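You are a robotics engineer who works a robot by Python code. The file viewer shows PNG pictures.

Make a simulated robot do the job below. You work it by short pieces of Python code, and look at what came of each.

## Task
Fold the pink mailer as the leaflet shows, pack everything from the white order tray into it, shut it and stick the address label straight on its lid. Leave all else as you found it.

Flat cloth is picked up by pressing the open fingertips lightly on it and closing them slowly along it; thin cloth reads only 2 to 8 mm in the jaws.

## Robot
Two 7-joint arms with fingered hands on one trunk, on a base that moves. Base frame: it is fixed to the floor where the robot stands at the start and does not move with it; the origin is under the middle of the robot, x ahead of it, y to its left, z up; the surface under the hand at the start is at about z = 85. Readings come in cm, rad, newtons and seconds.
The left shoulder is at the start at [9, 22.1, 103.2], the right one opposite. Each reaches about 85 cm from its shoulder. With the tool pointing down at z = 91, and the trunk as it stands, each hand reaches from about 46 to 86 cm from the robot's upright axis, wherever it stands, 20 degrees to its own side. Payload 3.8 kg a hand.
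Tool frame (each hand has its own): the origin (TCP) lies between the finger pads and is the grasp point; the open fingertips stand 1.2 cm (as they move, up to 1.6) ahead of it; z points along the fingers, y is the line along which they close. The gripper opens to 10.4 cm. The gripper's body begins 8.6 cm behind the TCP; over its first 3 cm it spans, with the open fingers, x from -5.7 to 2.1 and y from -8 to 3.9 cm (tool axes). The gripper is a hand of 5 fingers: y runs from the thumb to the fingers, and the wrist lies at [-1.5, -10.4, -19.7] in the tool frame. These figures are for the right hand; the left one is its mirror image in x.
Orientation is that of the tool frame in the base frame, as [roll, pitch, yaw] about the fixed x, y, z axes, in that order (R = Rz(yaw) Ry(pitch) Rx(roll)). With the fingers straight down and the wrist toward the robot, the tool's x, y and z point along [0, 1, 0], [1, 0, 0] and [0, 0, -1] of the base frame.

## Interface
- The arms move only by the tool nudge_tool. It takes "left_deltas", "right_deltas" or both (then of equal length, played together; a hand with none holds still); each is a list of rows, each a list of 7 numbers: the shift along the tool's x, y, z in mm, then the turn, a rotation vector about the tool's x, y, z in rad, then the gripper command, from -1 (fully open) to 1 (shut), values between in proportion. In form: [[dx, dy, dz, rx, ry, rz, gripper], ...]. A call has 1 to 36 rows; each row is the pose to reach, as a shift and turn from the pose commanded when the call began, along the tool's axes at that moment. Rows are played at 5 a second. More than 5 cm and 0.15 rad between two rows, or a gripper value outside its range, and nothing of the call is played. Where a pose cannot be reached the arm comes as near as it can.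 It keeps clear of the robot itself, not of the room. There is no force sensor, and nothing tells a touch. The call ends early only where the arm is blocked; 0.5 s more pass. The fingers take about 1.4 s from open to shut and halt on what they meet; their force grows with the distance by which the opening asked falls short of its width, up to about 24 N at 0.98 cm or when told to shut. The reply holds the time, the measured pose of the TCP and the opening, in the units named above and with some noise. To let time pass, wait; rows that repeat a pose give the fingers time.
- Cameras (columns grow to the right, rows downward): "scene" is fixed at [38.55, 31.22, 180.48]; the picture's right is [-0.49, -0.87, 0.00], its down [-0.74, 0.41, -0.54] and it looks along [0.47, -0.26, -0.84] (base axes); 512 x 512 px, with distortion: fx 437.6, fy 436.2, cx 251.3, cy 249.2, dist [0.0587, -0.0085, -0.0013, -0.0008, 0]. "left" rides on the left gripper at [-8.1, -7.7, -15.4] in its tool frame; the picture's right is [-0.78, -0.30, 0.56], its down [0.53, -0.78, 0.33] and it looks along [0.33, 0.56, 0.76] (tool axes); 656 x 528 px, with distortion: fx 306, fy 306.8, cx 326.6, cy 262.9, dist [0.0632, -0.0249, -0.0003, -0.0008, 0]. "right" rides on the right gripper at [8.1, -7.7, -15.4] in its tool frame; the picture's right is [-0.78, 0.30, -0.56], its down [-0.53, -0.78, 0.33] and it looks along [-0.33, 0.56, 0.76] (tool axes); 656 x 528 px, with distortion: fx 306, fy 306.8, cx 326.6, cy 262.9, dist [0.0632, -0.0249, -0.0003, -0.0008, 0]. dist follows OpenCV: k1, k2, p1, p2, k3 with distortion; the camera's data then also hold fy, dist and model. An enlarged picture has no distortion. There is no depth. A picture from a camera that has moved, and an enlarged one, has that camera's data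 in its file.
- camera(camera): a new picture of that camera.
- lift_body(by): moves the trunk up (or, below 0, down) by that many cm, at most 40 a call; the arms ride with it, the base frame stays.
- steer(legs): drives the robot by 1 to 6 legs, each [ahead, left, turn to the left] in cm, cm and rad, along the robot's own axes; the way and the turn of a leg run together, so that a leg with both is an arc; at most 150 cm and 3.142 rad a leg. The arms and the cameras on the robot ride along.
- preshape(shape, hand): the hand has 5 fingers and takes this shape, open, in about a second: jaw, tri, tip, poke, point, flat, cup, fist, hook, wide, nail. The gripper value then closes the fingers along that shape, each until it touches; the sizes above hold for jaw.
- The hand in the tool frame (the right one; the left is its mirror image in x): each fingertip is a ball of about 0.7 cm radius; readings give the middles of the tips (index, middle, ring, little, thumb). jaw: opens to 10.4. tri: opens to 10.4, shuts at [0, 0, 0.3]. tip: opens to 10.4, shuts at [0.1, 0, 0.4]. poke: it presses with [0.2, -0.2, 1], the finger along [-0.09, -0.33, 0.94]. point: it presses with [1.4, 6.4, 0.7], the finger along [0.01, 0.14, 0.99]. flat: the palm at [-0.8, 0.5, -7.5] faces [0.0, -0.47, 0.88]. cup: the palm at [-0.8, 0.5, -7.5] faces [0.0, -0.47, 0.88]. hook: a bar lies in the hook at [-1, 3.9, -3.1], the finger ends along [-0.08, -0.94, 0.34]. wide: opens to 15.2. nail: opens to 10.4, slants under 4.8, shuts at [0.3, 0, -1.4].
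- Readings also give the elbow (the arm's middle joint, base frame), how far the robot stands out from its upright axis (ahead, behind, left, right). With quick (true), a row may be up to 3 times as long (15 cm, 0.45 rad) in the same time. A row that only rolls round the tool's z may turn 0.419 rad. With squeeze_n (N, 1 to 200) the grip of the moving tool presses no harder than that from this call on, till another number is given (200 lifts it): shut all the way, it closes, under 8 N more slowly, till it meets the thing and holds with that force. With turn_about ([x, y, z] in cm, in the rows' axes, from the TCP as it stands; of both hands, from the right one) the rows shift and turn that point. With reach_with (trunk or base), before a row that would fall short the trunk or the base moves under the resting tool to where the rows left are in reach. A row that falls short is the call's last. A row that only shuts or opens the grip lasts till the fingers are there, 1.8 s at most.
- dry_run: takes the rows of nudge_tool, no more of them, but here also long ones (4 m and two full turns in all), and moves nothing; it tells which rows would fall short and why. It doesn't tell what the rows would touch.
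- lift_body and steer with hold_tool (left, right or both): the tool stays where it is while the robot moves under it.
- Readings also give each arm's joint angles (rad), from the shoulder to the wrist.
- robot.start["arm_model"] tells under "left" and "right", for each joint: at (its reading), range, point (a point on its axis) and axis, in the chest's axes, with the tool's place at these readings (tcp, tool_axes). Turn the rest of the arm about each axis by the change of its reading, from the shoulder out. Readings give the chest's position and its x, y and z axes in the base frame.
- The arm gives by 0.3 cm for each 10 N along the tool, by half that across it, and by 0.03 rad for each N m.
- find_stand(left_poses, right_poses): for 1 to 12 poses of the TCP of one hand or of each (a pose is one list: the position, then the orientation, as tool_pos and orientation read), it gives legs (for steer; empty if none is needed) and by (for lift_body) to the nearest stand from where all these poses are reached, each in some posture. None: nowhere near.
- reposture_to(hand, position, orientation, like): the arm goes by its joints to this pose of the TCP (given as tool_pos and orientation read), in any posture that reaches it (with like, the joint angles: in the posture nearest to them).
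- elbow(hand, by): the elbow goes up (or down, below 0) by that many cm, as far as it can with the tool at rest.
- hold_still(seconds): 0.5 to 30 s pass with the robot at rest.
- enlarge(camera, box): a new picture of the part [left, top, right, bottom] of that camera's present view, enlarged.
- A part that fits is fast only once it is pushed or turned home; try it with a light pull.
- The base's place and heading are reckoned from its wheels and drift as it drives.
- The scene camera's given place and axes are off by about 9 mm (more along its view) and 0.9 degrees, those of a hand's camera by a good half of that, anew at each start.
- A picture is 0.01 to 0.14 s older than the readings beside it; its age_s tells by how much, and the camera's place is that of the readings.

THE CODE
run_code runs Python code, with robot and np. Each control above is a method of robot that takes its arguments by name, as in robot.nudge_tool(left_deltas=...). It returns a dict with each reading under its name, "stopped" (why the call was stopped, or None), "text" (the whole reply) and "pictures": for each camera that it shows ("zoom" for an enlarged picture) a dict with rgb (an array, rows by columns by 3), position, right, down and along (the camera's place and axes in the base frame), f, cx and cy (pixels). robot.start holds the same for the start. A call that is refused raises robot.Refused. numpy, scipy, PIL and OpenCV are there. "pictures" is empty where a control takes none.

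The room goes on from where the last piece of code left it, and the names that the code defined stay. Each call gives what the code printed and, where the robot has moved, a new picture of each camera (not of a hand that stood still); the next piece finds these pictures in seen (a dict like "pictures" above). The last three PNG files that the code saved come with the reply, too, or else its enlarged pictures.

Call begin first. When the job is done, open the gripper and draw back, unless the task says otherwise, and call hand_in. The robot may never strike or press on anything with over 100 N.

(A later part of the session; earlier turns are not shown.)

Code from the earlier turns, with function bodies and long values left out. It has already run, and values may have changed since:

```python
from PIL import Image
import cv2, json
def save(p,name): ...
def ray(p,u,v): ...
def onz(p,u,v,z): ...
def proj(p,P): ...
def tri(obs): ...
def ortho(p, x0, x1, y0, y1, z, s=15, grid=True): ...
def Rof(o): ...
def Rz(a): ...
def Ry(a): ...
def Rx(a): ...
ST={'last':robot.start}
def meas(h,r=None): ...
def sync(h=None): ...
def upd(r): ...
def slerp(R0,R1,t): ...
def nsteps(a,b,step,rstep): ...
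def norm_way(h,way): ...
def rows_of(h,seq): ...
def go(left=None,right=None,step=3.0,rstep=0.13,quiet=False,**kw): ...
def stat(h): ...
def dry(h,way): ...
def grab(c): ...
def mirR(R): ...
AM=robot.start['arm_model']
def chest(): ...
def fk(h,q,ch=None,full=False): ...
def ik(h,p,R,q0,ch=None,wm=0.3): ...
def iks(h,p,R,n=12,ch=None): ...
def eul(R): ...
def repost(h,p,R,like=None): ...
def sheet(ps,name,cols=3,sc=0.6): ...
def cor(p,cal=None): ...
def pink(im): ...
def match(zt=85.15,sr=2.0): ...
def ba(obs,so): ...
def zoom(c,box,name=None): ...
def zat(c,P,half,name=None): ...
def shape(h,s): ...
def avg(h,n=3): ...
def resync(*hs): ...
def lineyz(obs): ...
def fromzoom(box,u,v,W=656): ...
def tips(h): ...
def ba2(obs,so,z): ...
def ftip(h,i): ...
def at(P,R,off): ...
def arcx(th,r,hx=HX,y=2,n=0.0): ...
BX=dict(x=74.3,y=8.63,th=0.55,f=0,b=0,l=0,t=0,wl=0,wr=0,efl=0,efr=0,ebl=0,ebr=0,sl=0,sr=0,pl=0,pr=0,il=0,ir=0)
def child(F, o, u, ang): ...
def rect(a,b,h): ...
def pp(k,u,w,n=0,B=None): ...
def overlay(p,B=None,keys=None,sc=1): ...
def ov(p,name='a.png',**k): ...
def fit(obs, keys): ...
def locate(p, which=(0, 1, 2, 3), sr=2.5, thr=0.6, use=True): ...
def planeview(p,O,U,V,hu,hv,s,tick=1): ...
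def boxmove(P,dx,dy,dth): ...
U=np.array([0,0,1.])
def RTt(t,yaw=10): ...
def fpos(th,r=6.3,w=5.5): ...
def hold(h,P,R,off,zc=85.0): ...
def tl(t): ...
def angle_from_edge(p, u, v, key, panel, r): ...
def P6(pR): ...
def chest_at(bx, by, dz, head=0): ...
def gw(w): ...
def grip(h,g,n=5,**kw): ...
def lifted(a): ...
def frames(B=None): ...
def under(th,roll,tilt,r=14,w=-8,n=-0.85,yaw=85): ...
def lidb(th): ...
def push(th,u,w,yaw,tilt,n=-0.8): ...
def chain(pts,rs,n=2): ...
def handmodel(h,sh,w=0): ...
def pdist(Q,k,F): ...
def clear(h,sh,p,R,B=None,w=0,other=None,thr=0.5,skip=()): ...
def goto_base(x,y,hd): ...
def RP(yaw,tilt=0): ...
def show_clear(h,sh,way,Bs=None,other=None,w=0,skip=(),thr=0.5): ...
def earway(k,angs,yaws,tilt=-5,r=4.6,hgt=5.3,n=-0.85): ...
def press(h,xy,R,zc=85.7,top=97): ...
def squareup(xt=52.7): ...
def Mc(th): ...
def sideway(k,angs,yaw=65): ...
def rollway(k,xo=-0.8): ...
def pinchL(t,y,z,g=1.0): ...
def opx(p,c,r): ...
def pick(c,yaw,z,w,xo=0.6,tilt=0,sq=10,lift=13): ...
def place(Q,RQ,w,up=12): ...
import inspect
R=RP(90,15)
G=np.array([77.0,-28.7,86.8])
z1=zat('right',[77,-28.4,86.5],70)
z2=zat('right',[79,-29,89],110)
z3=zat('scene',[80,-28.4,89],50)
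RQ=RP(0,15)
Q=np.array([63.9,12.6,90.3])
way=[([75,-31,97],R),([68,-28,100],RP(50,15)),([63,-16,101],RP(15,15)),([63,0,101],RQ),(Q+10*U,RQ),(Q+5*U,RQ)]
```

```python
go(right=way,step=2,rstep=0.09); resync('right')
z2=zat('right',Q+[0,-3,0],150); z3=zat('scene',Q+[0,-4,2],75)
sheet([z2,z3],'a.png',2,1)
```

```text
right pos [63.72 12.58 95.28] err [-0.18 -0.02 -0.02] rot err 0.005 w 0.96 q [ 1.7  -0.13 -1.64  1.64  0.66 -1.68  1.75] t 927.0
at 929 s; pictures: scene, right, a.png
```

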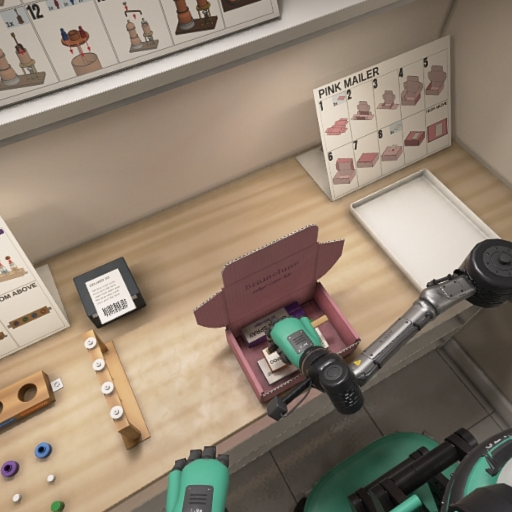

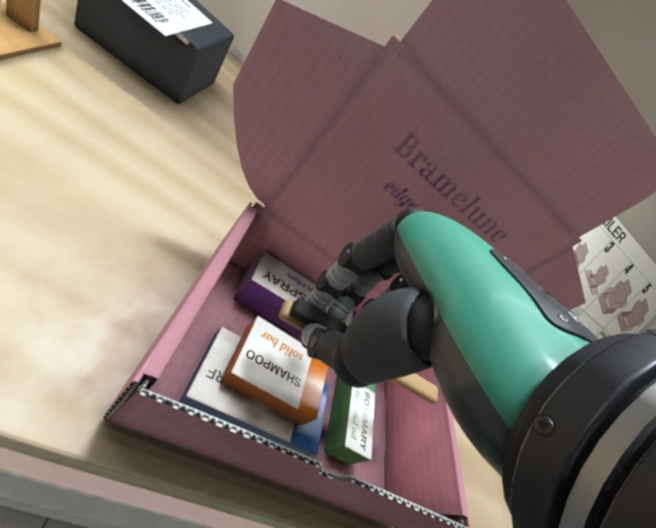

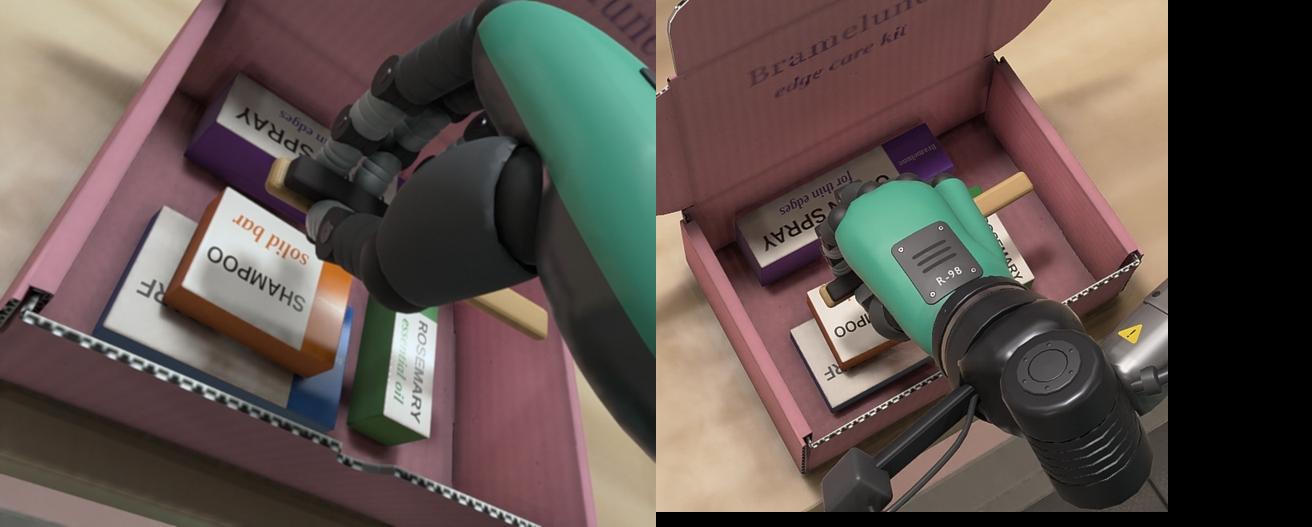

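```python
Q=np.array([64.0,13.0,90.1])
go(right=[(Q+2*U,RQ)],step=1.2,quiet=True); go(right=[(Q+0.6*U,RQ),(Q,RQ)],step=0.4)
z1=zat('right',Q+[0,-3,-1],120)
grip('right',gw(2.4),n=5)
go(right=[(Q+1.5*U,RQ),(Q+[-2,0,10],RQ)],step=1.2,quiet=True)
go(right=[([54,-6,103],RQ)])
z2=zat('right',[64,8,88],150); z3=zat('scene',[65,8,90],70)
sheet([z1,z2,z3],'a.png',3,0.8)
```

```text
right pos [64.14 13.15 90.26] err [0.14 0.15 0.16] rot err 0.006 w 0.96 q [ 1.51 -0.14 -1.63  1.57  0.47 -1.68  1.69] t 931.2
right width 2.4 [[0.57, 1.9, 0.43], [-1.14, 1.91, 0.41], [-2.68, 1.88, 0.06], [-4.18, 2.05, -1.11], [0.06, -1.95, 0.28]]
right pos [ 54.52  -6.08 103.21] err [ 0.52 -0.08  0.21] rot err 0.003 w 2.51 q [ 2.04  0.47 -1.59  2.45  1.02 -1.78  1.93] t 938.0
at 938 s; pictures: scene, right, a.png
```

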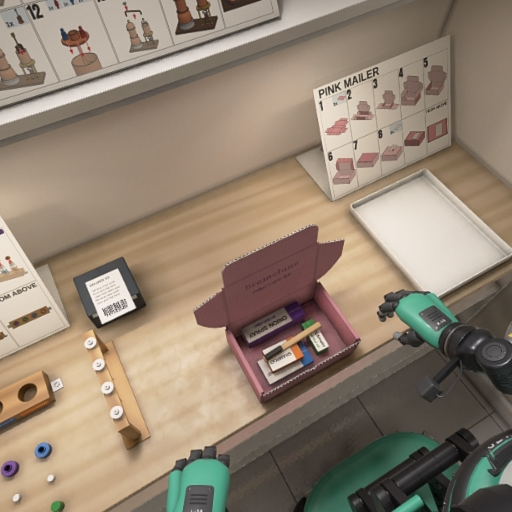

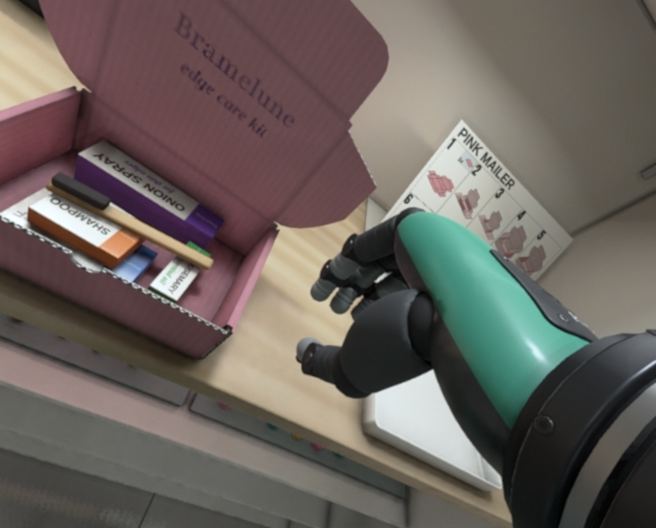

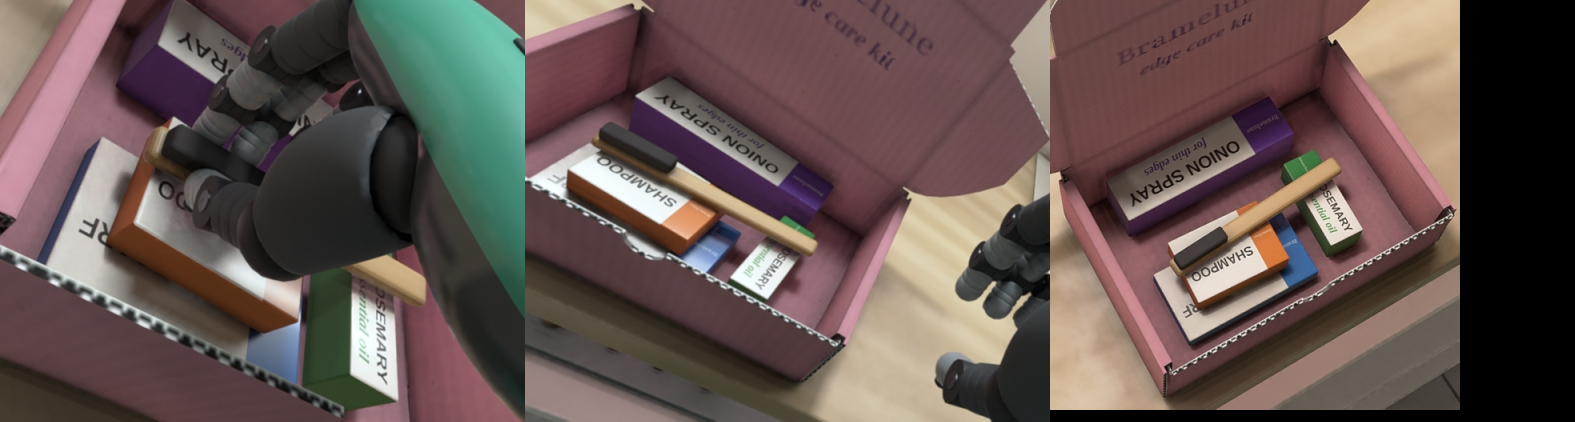

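```python
z1=zoom('scene',[325,125,400,200]); z2=zoom('scene',[380,95,455,170])
sheet([z1,z2],'a.png',2,1.3)
zs=zat('scene',[68,8,98],100); zr=grab('right')
ov(zs,'b.png',keys=['base','f','b','l','t','wl','wr','sl','sr','pl','pr'],sc=2); ov(zr,'c.png',keys=['base','f','b','l','t','wl','wr','sl','sr','pl','pr'],sc=2)
```

```text
at 938 s; pictures: a.png, b.png, c.png
```

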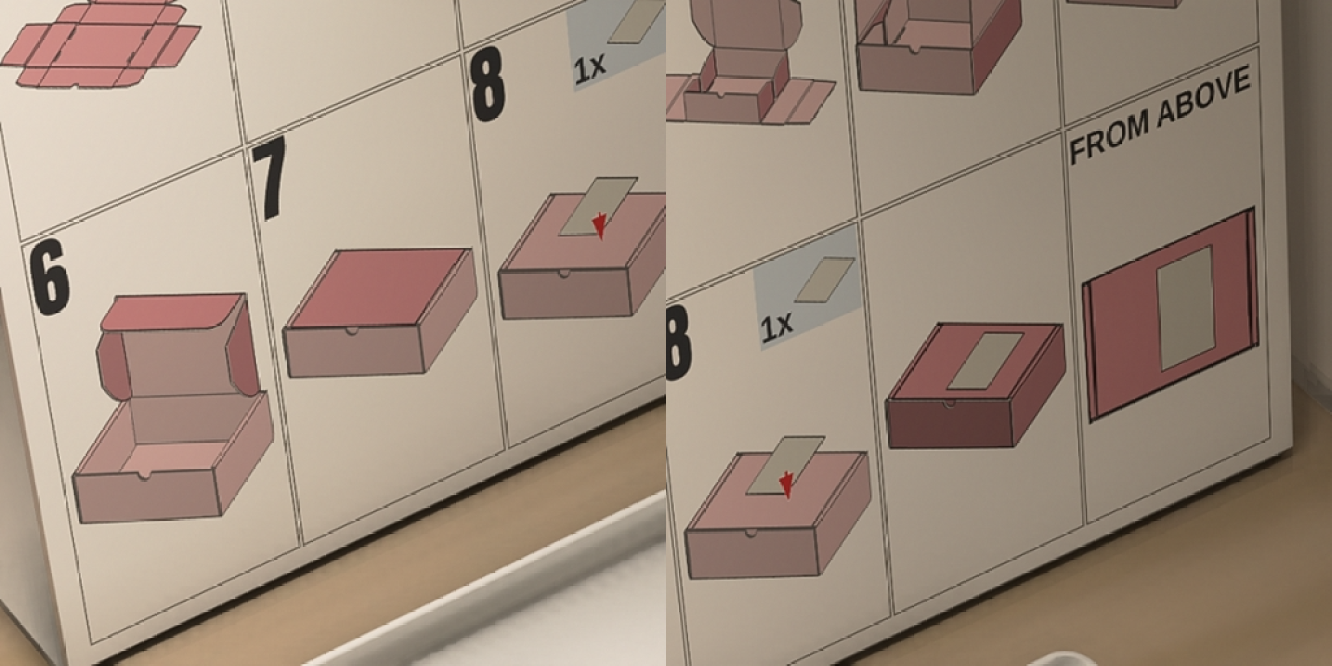

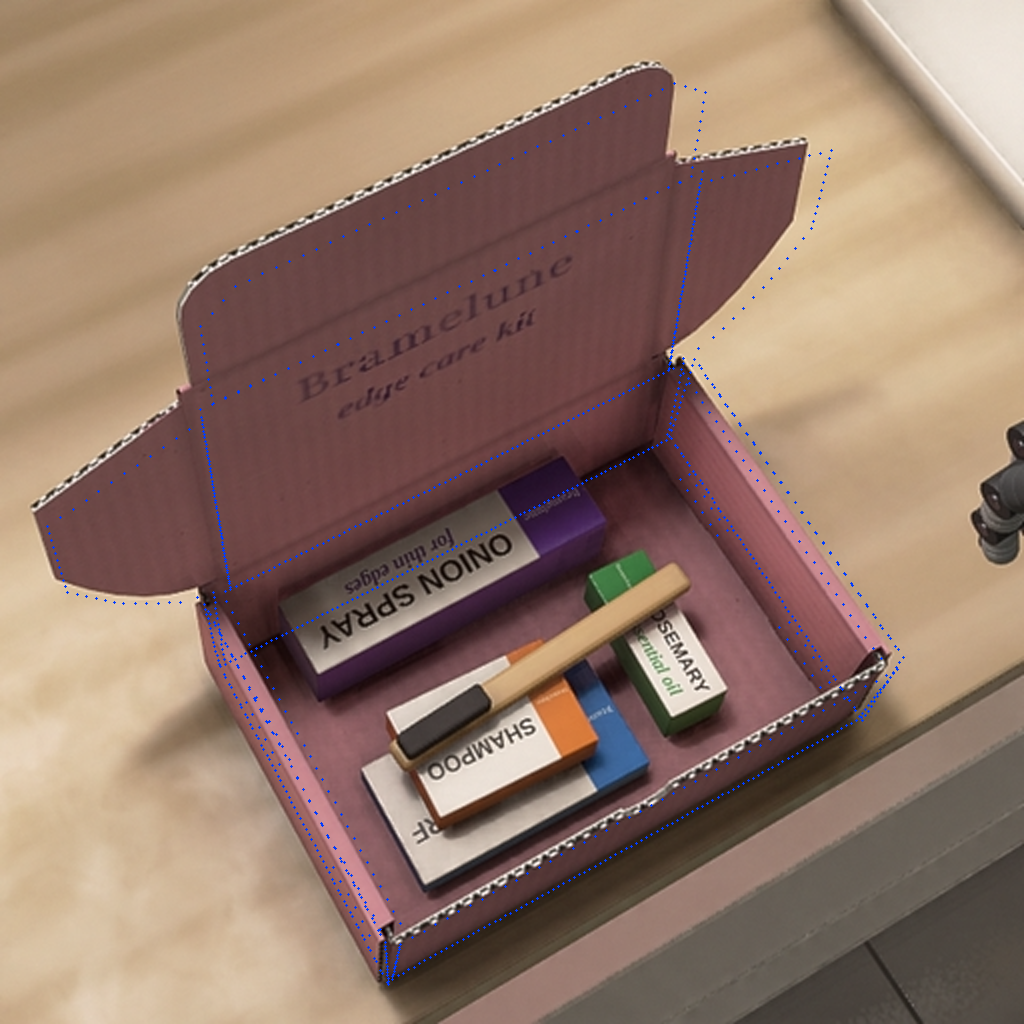

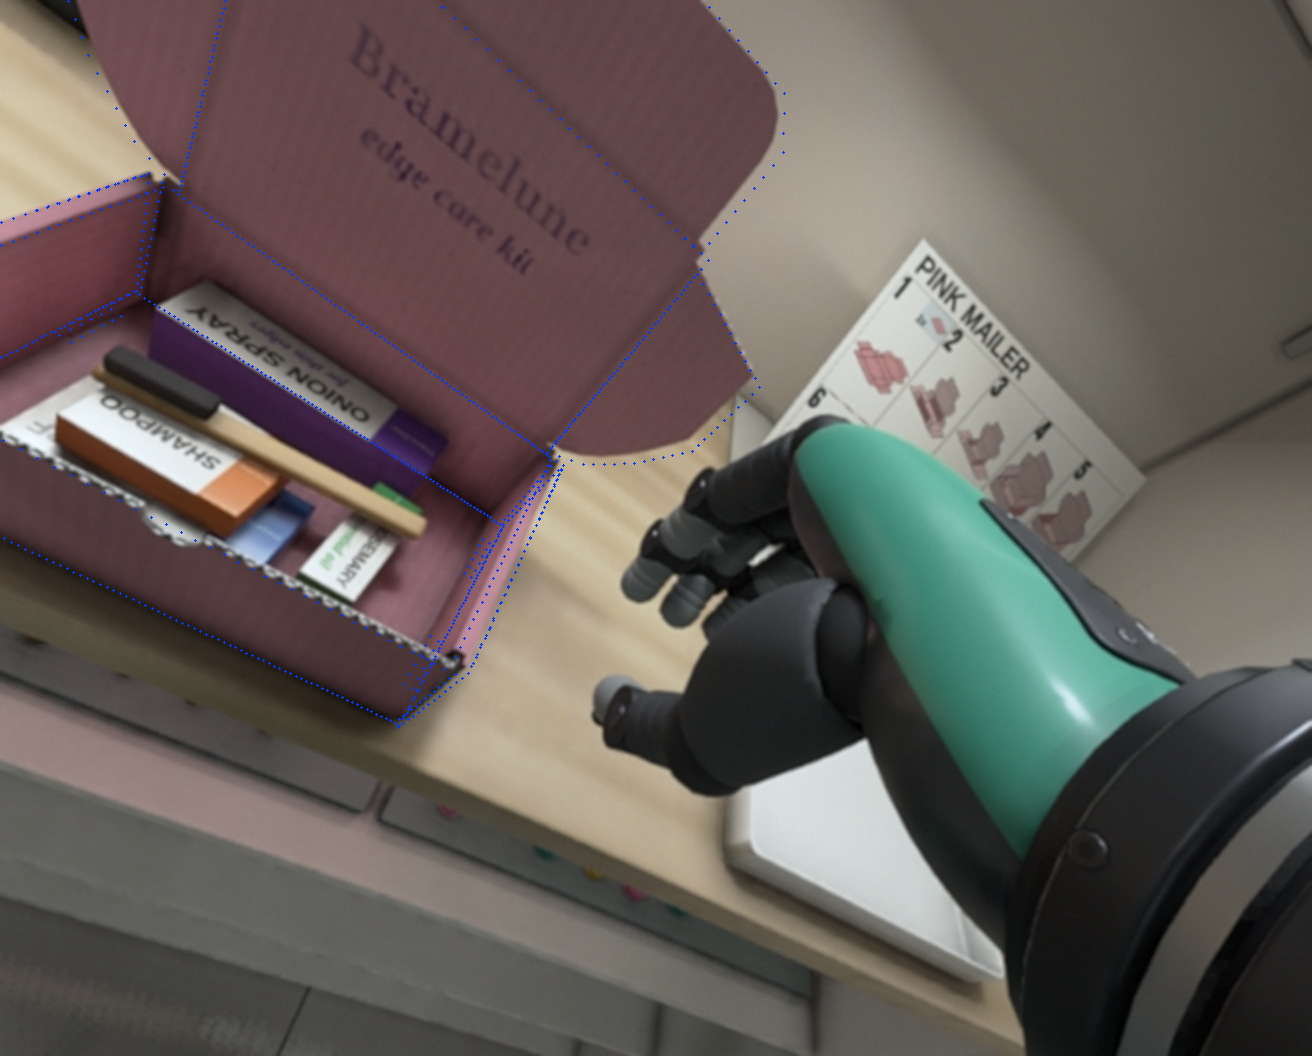

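```python
go(right=[([52,-20,104],RP(20,15))],quiet=True)
goto_base(18,7.9,0); resync('left','right'); stat('left'); stat('right')
print({k:v for k,v in ST['last'].items() if 'chest' in k or 'stand' in k or 'elbow' in k})
go(left=[([52,27,106],RP(-25,15))],right=[([52,-11,106],RP(25,15))]); resync('left','right')
pl=grab('left'); pr=grab('right'); zs=zat('scene',[68,8,98],100)
K=['base','f','b','l','t','wl','wr','sl','sr','pl','pr']
ov(pl,'a.png',keys=K,sc=2); ov(pr,'b.png',keys=K,sc=2)
```

```text
[18.08, 8.62, -0.004] None
left pos [ 45.4   48.79 107.87] err [ 0.    0.01 -0.  ] rot err 0.000 w 3.6 q [ 1.96  2.22 -1.26  2.29  2.05 -1.45 -0.36] t 942.5
right pos [ 54.19   6.83 103.31] err [0. 0. 0.] rot err 0.000 w 2.51 q [ 2.03  0.56 -1.58  2.51  1.01 -1.74  1.86] t 942.5
{'left_elbow': [8.33, 55.72, 111.97], 'right_elbow': [47.95, -27.12, 123.16], 'stands out': [41.1, 35.5, 53.1, 41.3], 'chest position': [19.24, 8.5, 115.34], 'chest axes': [[0.99, -0.0041, -0.1409], [0.0041, 1.0, -0.0001], [0.1409, -0.0005, 0.99]]}
left pos [ 46.15  46.22 107.79] err [-5.85 19.22  1.79] rot err 0.244 w 3.6 q [ 1.96  2.21 -1.26  2.37  2.04 -1.39 -0.29] t 943.1
right pos [ 54.28   6.63 103.48] err [ 2.28 17.63 -2.52] rot err 0.396 w 2.51 q [ 2.03  0.57 -1.58  2.51  1.01 -1.74  1.85] t 943.1
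at 945 s; pictures: scene, right, left, a.png, b.png
```

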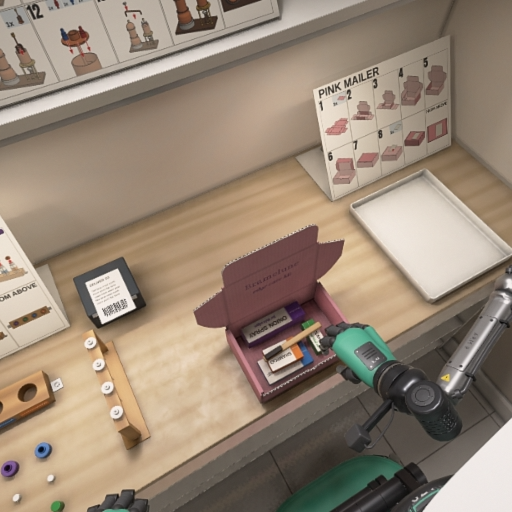

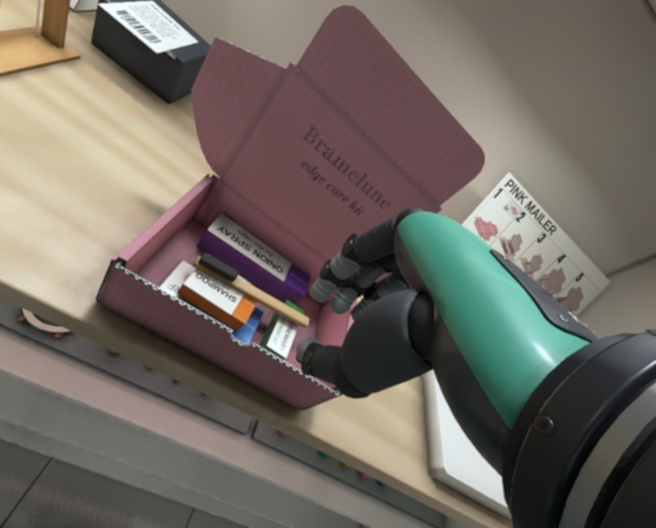

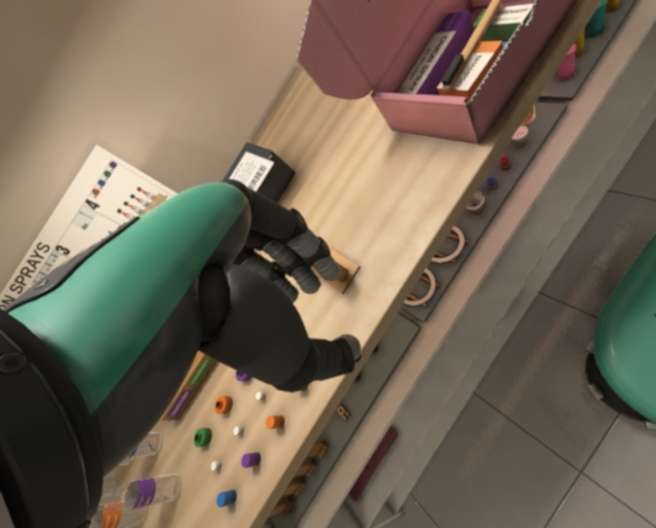

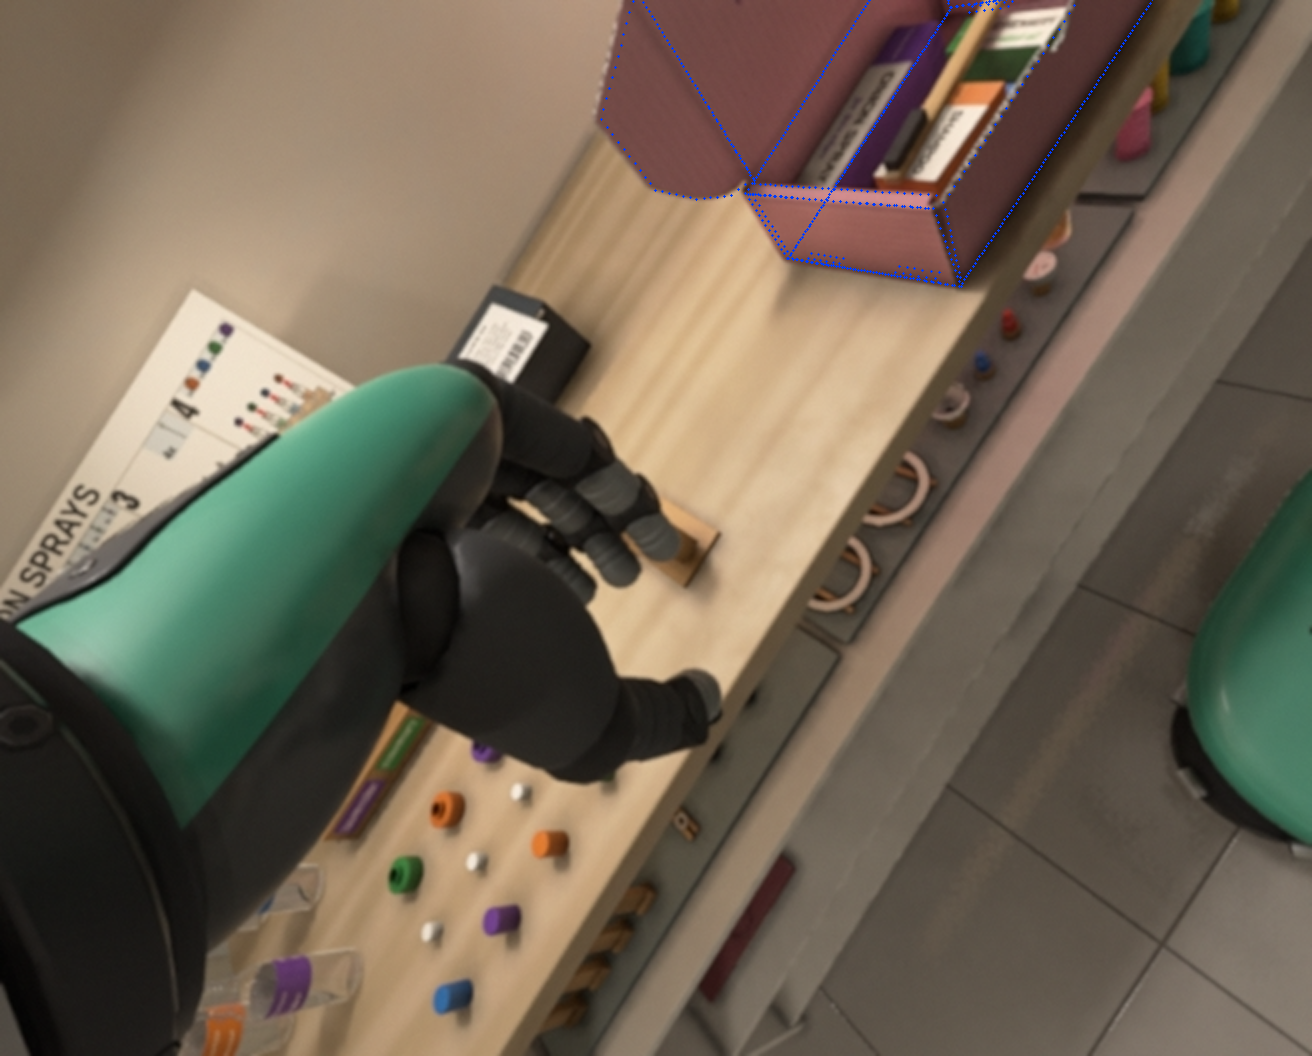

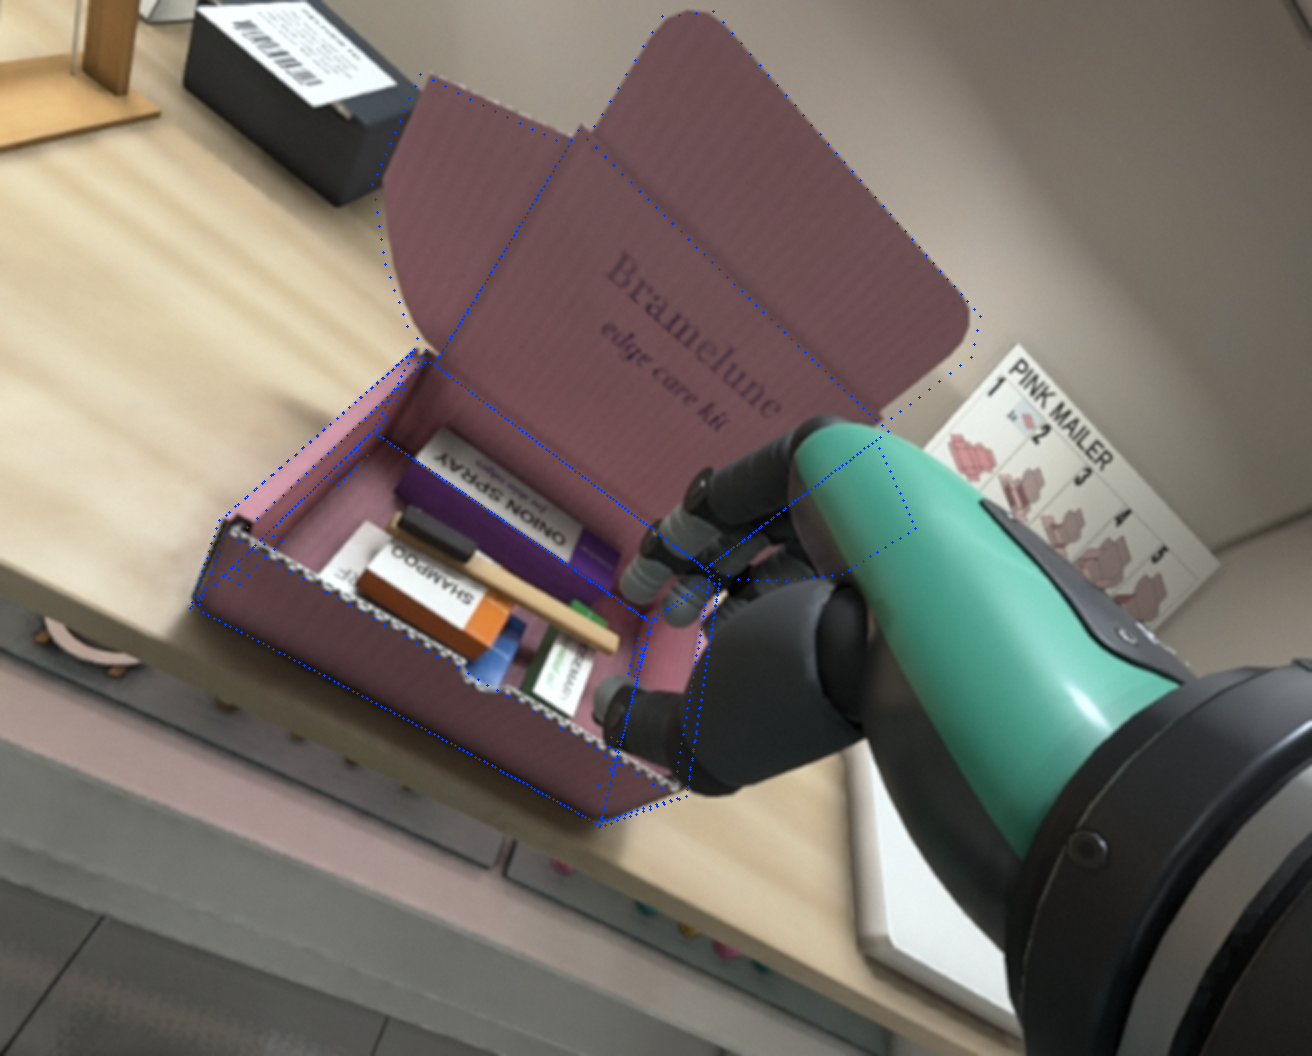

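```python
print(ST['r']['text']); print({k:v for k,v in ST['r'].items() if k not in ('text','pictures')}.keys())
print(AM['right']['range'])
```

```text
time: 943.1
left_tool_pos: [46.15, 46.22, 107.79]
left_orientation: [3.111, -0.006, 1.056]
left_grip_width: 3.6
left_shape: jaw
left_fingertips: [[-0.63, 2.49, 0.43], [1.11, 2.48, 0.36], [2.72, 2.48, 0.12], [4.31, 2.73, -1.17], [0.05, -2.54, 0.34]]
left_joint angles: [1.96, 2.215, -1.257, 2.365, 2.044, -1.386, -0.293]
left_elbow: [8.33, 55.72, 111.97]
right_tool_pos: [54.28, 6.63, 103.48]
right_orientation: [2.889, 0.006, 1.611]
right_grip_width: 2.51
right_shape: jaw
right_fingertips: [[0.57, 1.9, 0.43], [-1.14, 1.91, 0.41], [-2.68, 1.88, 0.06], [-4.18, 2.05, -1.11], [0.01, -2.05, 0.31]]
right_joint angles: [2.033, 0.567, -1.576, 2.512, 1.011, -1.738, 1.855]
right_elbow: [47.86, -26.92, 122.96]
right hand out of reach, approached as far as the arm can: row 1 (row 1: joint 4 at its end (1 is at the shoulder); short by 2.1 cm and 0.052 rad)
left joints allow a turn about the tool's z of: [1.571, -0.349]
right joints allow a turn about the tool's z of: [1.222, 0.0]
trunk travel left (down, up): [-22.5, 23.1]
robot x, y, heading: [18.08, 8.61, -0.004]
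stands out: [41.2, 35.5, 53.3, 41.5]
chest position: [19.18, 8.41, 115.27]
chest axes: [[0.99, -0.004, -0.1411], [0.0041, 1.0, 0.0004], [0.1411, -0.001, 0.99]]
dict_keys(['stopped', 'time', 'left_tool_pos', 'left_orientation', 'left_grip_width', 'left_shape', 'left_fingertips', 'left_joint angles', 'left_elbow', 'right_tool_pos', 'right_orientation', 'right_grip_width', 'right_shape', 'right_fingertips', 'right_joint angles', 'right_elbow', 'right hand out of reach, approached as far as the arm can', "left joints allow a turn about the tool's z of", "right joints allow a turn about the tool's z of", 'trunk travel left (down, up)', 'robot x, y, heading', 'stands out', 'chest position', 'chest axes'])
[[-1.15192, 2.96706], [-0.40143, 2.56563], [-2.56563, 2.56563], [0.03491, 2.51327], [-2.86234, 2.86234], [-2.00713, 2.00713], [-3.00197, 3.00197]]
at 945 s; pictures: none, as the robot has not moved
```

```python
src=inspect.getsource(go)
src=src.replace("        if r['stopped']:\n","        short=[l for l in r['text'].split('\\n') if 'out of reach' in l or 'short by' in l]\n        if short: print('SHORT:',short)\n        if r['stopped'] or short:\n")
exec(src,globals())
def Bw(**k): B=dict(BX); B.update(k); return B
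def tuck_pose(l,t,w=-3,s=5.0,lag=0):
    B=Bw(l=l,t=t); O,A=frames(B)['t']
    z=-A[:,0]; y=-A[:,2]; R=np.array([np.cross(y,z),y,z]).T
    R=R@Rx(lag)
    return (O+A@[s,w,0]-R@[0,0,0.35],R),B
print(pp('t',0,0),pp('t',6.73,0),pp('t',0,0,1),pp('t',0,5))
for l,t in [(-1.5,0),(-1.5,30),(-5,60),(-10,100)]:
    (p,R),B=tuck_pose(l,t); print(l,t,p,[(q.round(2),round(m,2),e.round(0)) for q,m,e in iks('right',p,R,n=6)][:2])
RLp=RP(-80,0); Lp=pp('pl',0.42,0); print(Lp,pp('pl',0.42,5),pp('pl',0.42,-5), pp('sl',5.8,0), pp('il',1.6,0))
```

```text
[ 73.55   7.76 107.34] [ 73.96   7.75 114.06] [ 72.55   7.77 107.4 ] [ 73.6   12.76 107.34]
-1.5 0 [ 73.84   4.75 112.68] [(array([ 2.19,  0.46, -1.65,  1.55, -1.66,  1.44, -2.04]), np.float64(0.56), array([ 47., -24., 127.])), (array([ 2.13,  0.46, -1.58,  1.55,  1.42, -1.49,  1.1 ]), np.float64(0.52), array([ 48., -24., 126.]))]
-1.5 30 [ 71.13   4.78 112.13] [(array([ 2.21,  0.63, -1.73,  2.1 , -2.27,  1.41, -1.56]), np.float64(0.41), array([ 45., -29., 126.])), (array([ 2.04,  0.64, -1.56,  2.1 ,  0.8 , -1.51,  1.49]), np.float64(0.41), array([ 47., -29., 123.]))]
-5 60 [ 70.16   4.79 110.47] [(array([ 0.65,  0.2 , -0.74,  2.32, -0.56, -1.37,  0.69]), np.float64(0.2), array([ 39., -18.,  90.])), (array([ 2.39,  0.47, -2.16,  2.32, -2.81,  1.58, -1.02]), np.float64(0.05), array([ 45., -25., 130.]))]
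-10 100 [ 70.37   4.79 107.22] [(array([ 0.31,  0.29, -0.76,  2.08, -1.68, -0.8 ,  1.57]), np.float64(0.43), array([ 30., -20.,  87.])), (array([ 0.18,  0.14, -0.64,  2.08,  1.3 ,  0.63, -1.52]), np.float64(0.43), array([ 27., -16.,  86.]))]
[64.87 19.46 92.51] [59.87 19.51 92.51] [69.87 19.41 92.51] [64.88 19.82 90.9 ] [64.87 18.97 90.93]
at 945 s; pictures: none, as the robot has not moved
```

```python
def tuck_pose(l,t,w=-3,s=5.0,lag=0,sw=0):
    B=Bw(l=l,t=t); O,A=frames(B)['t']
    z=-A[:,0]; y=-A[:,2]; R=np.array([np.cross(y,z),y,z]).T
    R=R@Rx(lag)@Ry(sw)
    return (O+A@[s,w,0]-R@[0,0,0.35],R),B
def track(h,way,q0=None,ch=None,show=True):
    q=np.array(ST['last'][h+'_joint angles']) if q0 is None else np.array(q0); out=[]
    for x in way:
        q,e,m=ik(h,np.array(x[0],float),x[1],q,ch); out.append((q,e,m))
        if show: print('  ',q.round(2),'e %.2f m %.2f'%(e,m),fk(h,q,ch,True)[2][3].round(0))
    return out
LT=[(-1.5,0),(-1.5,20),(-3,40),(-5,60),(-7,80),(-10,100)]
for sw in (0,30,50):
    way=[tuck_pose(l,t,w=-6,sw=sw)[0] for l,t in LT]; print('sw',sw,way[0][1][:,2].round(2))
    track('right',way)
```

```text
sw 0 [-0.06  0.   -1.  ]
   [ 2.12  0.55 -1.57  1.6   1.42 -1.49  1.06] e 0.00 m 0.52 [ 47. -27. 125.]
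   [ 2.06  0.7  -1.53  2.    1.02 -1.46  1.32] e 0.00 m 0.52 [ 46. -30. 123.]
   [ 1.89  0.77 -1.5   2.25  0.54 -1.53  1.49] e 0.00 m 0.26 [ 46. -32. 119.]
   [ 1.02  0.63 -0.98  2.38 -0.29 -1.52  1.1 ] e 0.01 m 0.14 [ 43. -29. 100.]
   [ 0.55  0.53 -0.85  2.33 -0.93 -1.12  1.15] e 0.01 m 0.18 [ 35. -26.  91.]
   [ 0.42  0.51 -0.85  2.13 -1.53 -0.96  1.6 ] e 0.00 m 0.38 [ 32. -26.  90.]
sw 30 [-0.05  0.5  -0.86]
   [ 1.79  0.82 -1.25  1.77  1.44 -1.22  1.18] e 0.00 m 0.75 [ 45. -33. 117.]
   [ 1.59  0.96 -1.11  2.1   1.03 -1.08  1.32] e 0.00 m 0.41 [ 42. -36. 114.]
   [ 1.13  0.97 -0.81  2.32  0.53 -1.    1.33] e 0.00 m 0.19 [ 39. -37. 106.]
   [ 0.61  0.82 -0.54  2.4   0.03 -0.79  1.2 ] e 0.01 m 0.11 [ 35. -34.  97.]
   [ 0.23  0.54 -0.37  2.33 -0.4  -0.34  1.08] e 0.00 m 0.18 [ 28. -28.  89.]
   [ 0.18  0.48 -0.4   2.13  0.81  0.28 -0.34] e 0.00 m 0.39 [ 27. -26.  88.]
sw 50 [-0.03  0.77 -0.64]
   [ 1.44  0.91 -0.95  1.85  1.46 -1.01  1.22] e 0.00 m 0.66 [ 42. -35. 111.]
   [ 1.14  1.   -0.74  2.1   1.11 -0.8   1.22] e 0.00 m 0.41 [ 39. -37. 107.]
   [ 0.73  0.93 -0.47  2.24  0.77 -0.61  1.11] e 0.00 m 0.27 [ 35. -36. 101.]
   [ 0.42  0.76 -0.32  2.26  0.63 -0.35  0.78] e 0.00 m 0.26 [ 32. -33.  95.]
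   [ 0.34  0.76 -0.39  2.16  0.56  0.08  0.56] e 0.00 m 0.36 [ 30. -33.  94.]
   [ 0.41  0.76 -0.54  1.96  0.48  0.49  0.42] e 0.00 m 0.55 [ 31. -33.  94.]
at 945 s; pictures: none, as the robot has not moved
```

```python
RLp=RP(-90.6,0); Lp=np.array([61.0,19.45,91.0])
wl=[([50,38,106],RP(-50,0)),([58,24,103],RP(-80,0)),(Lp+8*U,RLp),(Lp+3*U,RLp),(Lp,RLp)]
track('left',wl); show_clear('left','jaw',wl,w=3.0)
LT=[(-1.5,0,-15),(2,8,-18),(0,20,-18),(-2,40,-15),(-4,60,-12),(-6,80,-8),(-8,102,-5)]
PB=[tuck_pose(l,t,w=-5,sw=40,lag=g) for l,t,g in LT]
p0,R0=PB[0][0]
wr=[([60,2,108],RP(10,15)),([64,-3,118],R0),(p0-6*R0[:,2],R0),(p0-3*R0[:,2],R0)]
track('right',wr+[x[0] for x in PB])
show_clear('right','jaw',wr+[x[0] for x in PB],Bs=[BX]*4+[x[1] for x in PB],w=3,other=('left','jaw',Lp,RLp,1.2))
for x in PB: print(clear('right','jaw',*x[0],B=x[1],w=0.3,other=('left','jaw',Lp,RLp,1.2)))
```

```text
[ 1.72  1.94 -1.18  2.37  2.11 -1.25 -0.4 ] e 0.01 m 0.14 [ 15.  59. 116.]
   [ 1.43  1.22 -1.01  2.12  1.95 -1.3  -0.5 ] e 0.00 m 0.39 [ 36.  57. 113.]
   [ 1.43  0.99 -1.13  1.96  1.9  -1.3  -0.66] e 0.00 m 0.56 [ 41.  54. 111.]
   [ 1.29  1.   -1.11  1.96  1.81 -1.24 -0.71] e 0.00 m 0.55 [ 40.  54. 109.]
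   [ 1.21  0.99 -1.1   1.96  1.76 -1.21 -0.74] e 0.00 m 0.56 [ 40.  53. 107.]
   [ 2.03  0.9  -1.49  2.45  1.06 -1.46  1.41] e 0.01 m 0.07 [ 42. -35. 121.]
   [ 1.57  1.27 -0.89  2.27  1.45 -1.03  1.27] e 0.00 m 0.24 [ 34. -41. 115.]
   [ 1.58  1.02 -0.99  1.97  1.34 -1.01  1.17] e 0.00 m 0.54 [ 40. -37. 114.]
   [ 1.53  0.98 -1.01  1.99  1.25 -0.99  1.22] e 0.00 m 0.53 [ 41. -37. 113.]
   [ 1.48  0.92 -1.02  1.99  1.15 -0.98  1.26] e 0.00 m 0.52 [ 42. -36. 112.]
   [ 1.19  0.96 -0.8   2.2   0.82 -0.89  1.3 ] e 0.00 m 0.32 [ 40. -36. 107.]
   [ 0.91  0.89 -0.61  2.27  0.59 -0.84  1.22] e 0.00 m 0.24 [ 38. -35. 102.]
   [ 0.53  0.69 -0.38  2.33  0.34 -0.66  0.95] e 0.00 m 0.18 [ 34. -31.  94.]
   [ 0.33  0.62 -0.35  2.31  0.06 -0.31  0.9 ] e 0.00 m 0.21 [ 30. -30.  91.]
   [ 0.23  0.55 -0.35  2.19  0.78  0.08 -0.05] e 0.00 m 0.32 [ 28. -28.  90.]
   [ 0.37  0.68 -0.59  1.96  0.63  0.59 -0.01] e 0.00 m 0.55 [ 31. -31.  92.]
['index-t -0.1', 'middle-t 0.2', 'ring-t 0.4', 'little-t 0.4', 'thumb-t 0.1']
['index-t -0.1', 'middle-t 0.2', 'ring-t 0.5', 'little-t 0.5', 'thumb-t 0.1']
['index-t -0.1', 'middle-t 0.2', 'ring-t 0.5', 'little-t 0.5', 'thumb-t 0.1']
['index-t -0.1', 'middle-t 0.2', 'ring-t 0.4', 'little-t 0.4', 'thumb-t 0.1']
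['index-t -0.0', 'middle-t 0.2', 'ring-t 0.4', 'little-t 0.3', 'thumb-t 0.1']
['index-t -0.0', 'middle-t 0.2', 'ring-t 0.3', 'little-t 0.3', 'thumb-t 0.1']
['index-t 0.0', 'middle-t 0.1', 'ring-t 0.2', 'little-t 0.2', 'thumb-t 0.1']
at 945 s; pictures: scene
```

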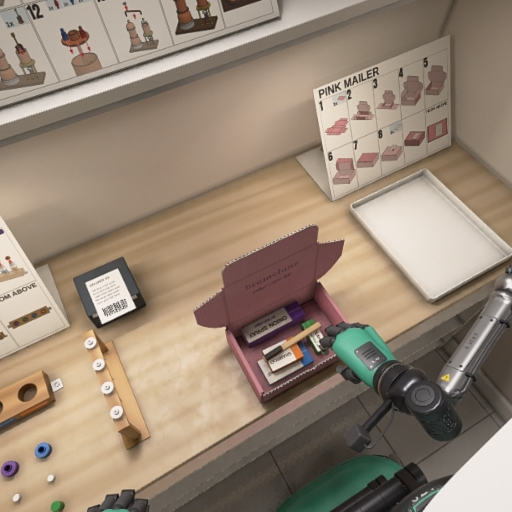

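```python
go(right=[wr[0]+(gw(3.2),)]+wr[1:3],step=2.5)
go(left=[wl[0]+(gw(3.0),)]+wl[1:4],step=2.5)
resync('left','right'); go(left=[wl[3]],right=[wr[3]],step=1)
pl=grab('left'); pr=grab('right')
ov(pl,'a.png',keys=K,sc=2); ov(pr,'b.png',keys=K,sc=2)
```

```text
right pos [ 72.68  -1.65 116.71] err [-0.11 -0.33 -0.38] rot err 0.005 w 3.19 q [ 1.9   1.1  -1.37  1.98  1.45 -0.85  1.19] t 947.8
left pos [61.23 19.3  93.87] err [ 0.23 -0.15 -0.13] rot err 0.002 w 3.16 q [ 1.65  1.04 -1.54  1.96  1.97 -1.07 -0.77] t 951.7
left pos [61.04 19.39 94.01] err [ 0.04 -0.06  0.01] rot err 0.002 w 3.16 q [ 1.66  1.04 -1.54  1.97  1.97 -1.07 -0.77] t 954.1
right pos [ 73.34   0.61 114.96] err [0.07 0.   0.12] rot err 0.006 w 3.2 q [ 1.87  1.04 -1.39  1.99  1.34 -0.83  1.27] t 954.1
at 954 s; pictures: scene, right, left, a.png, b.png
```

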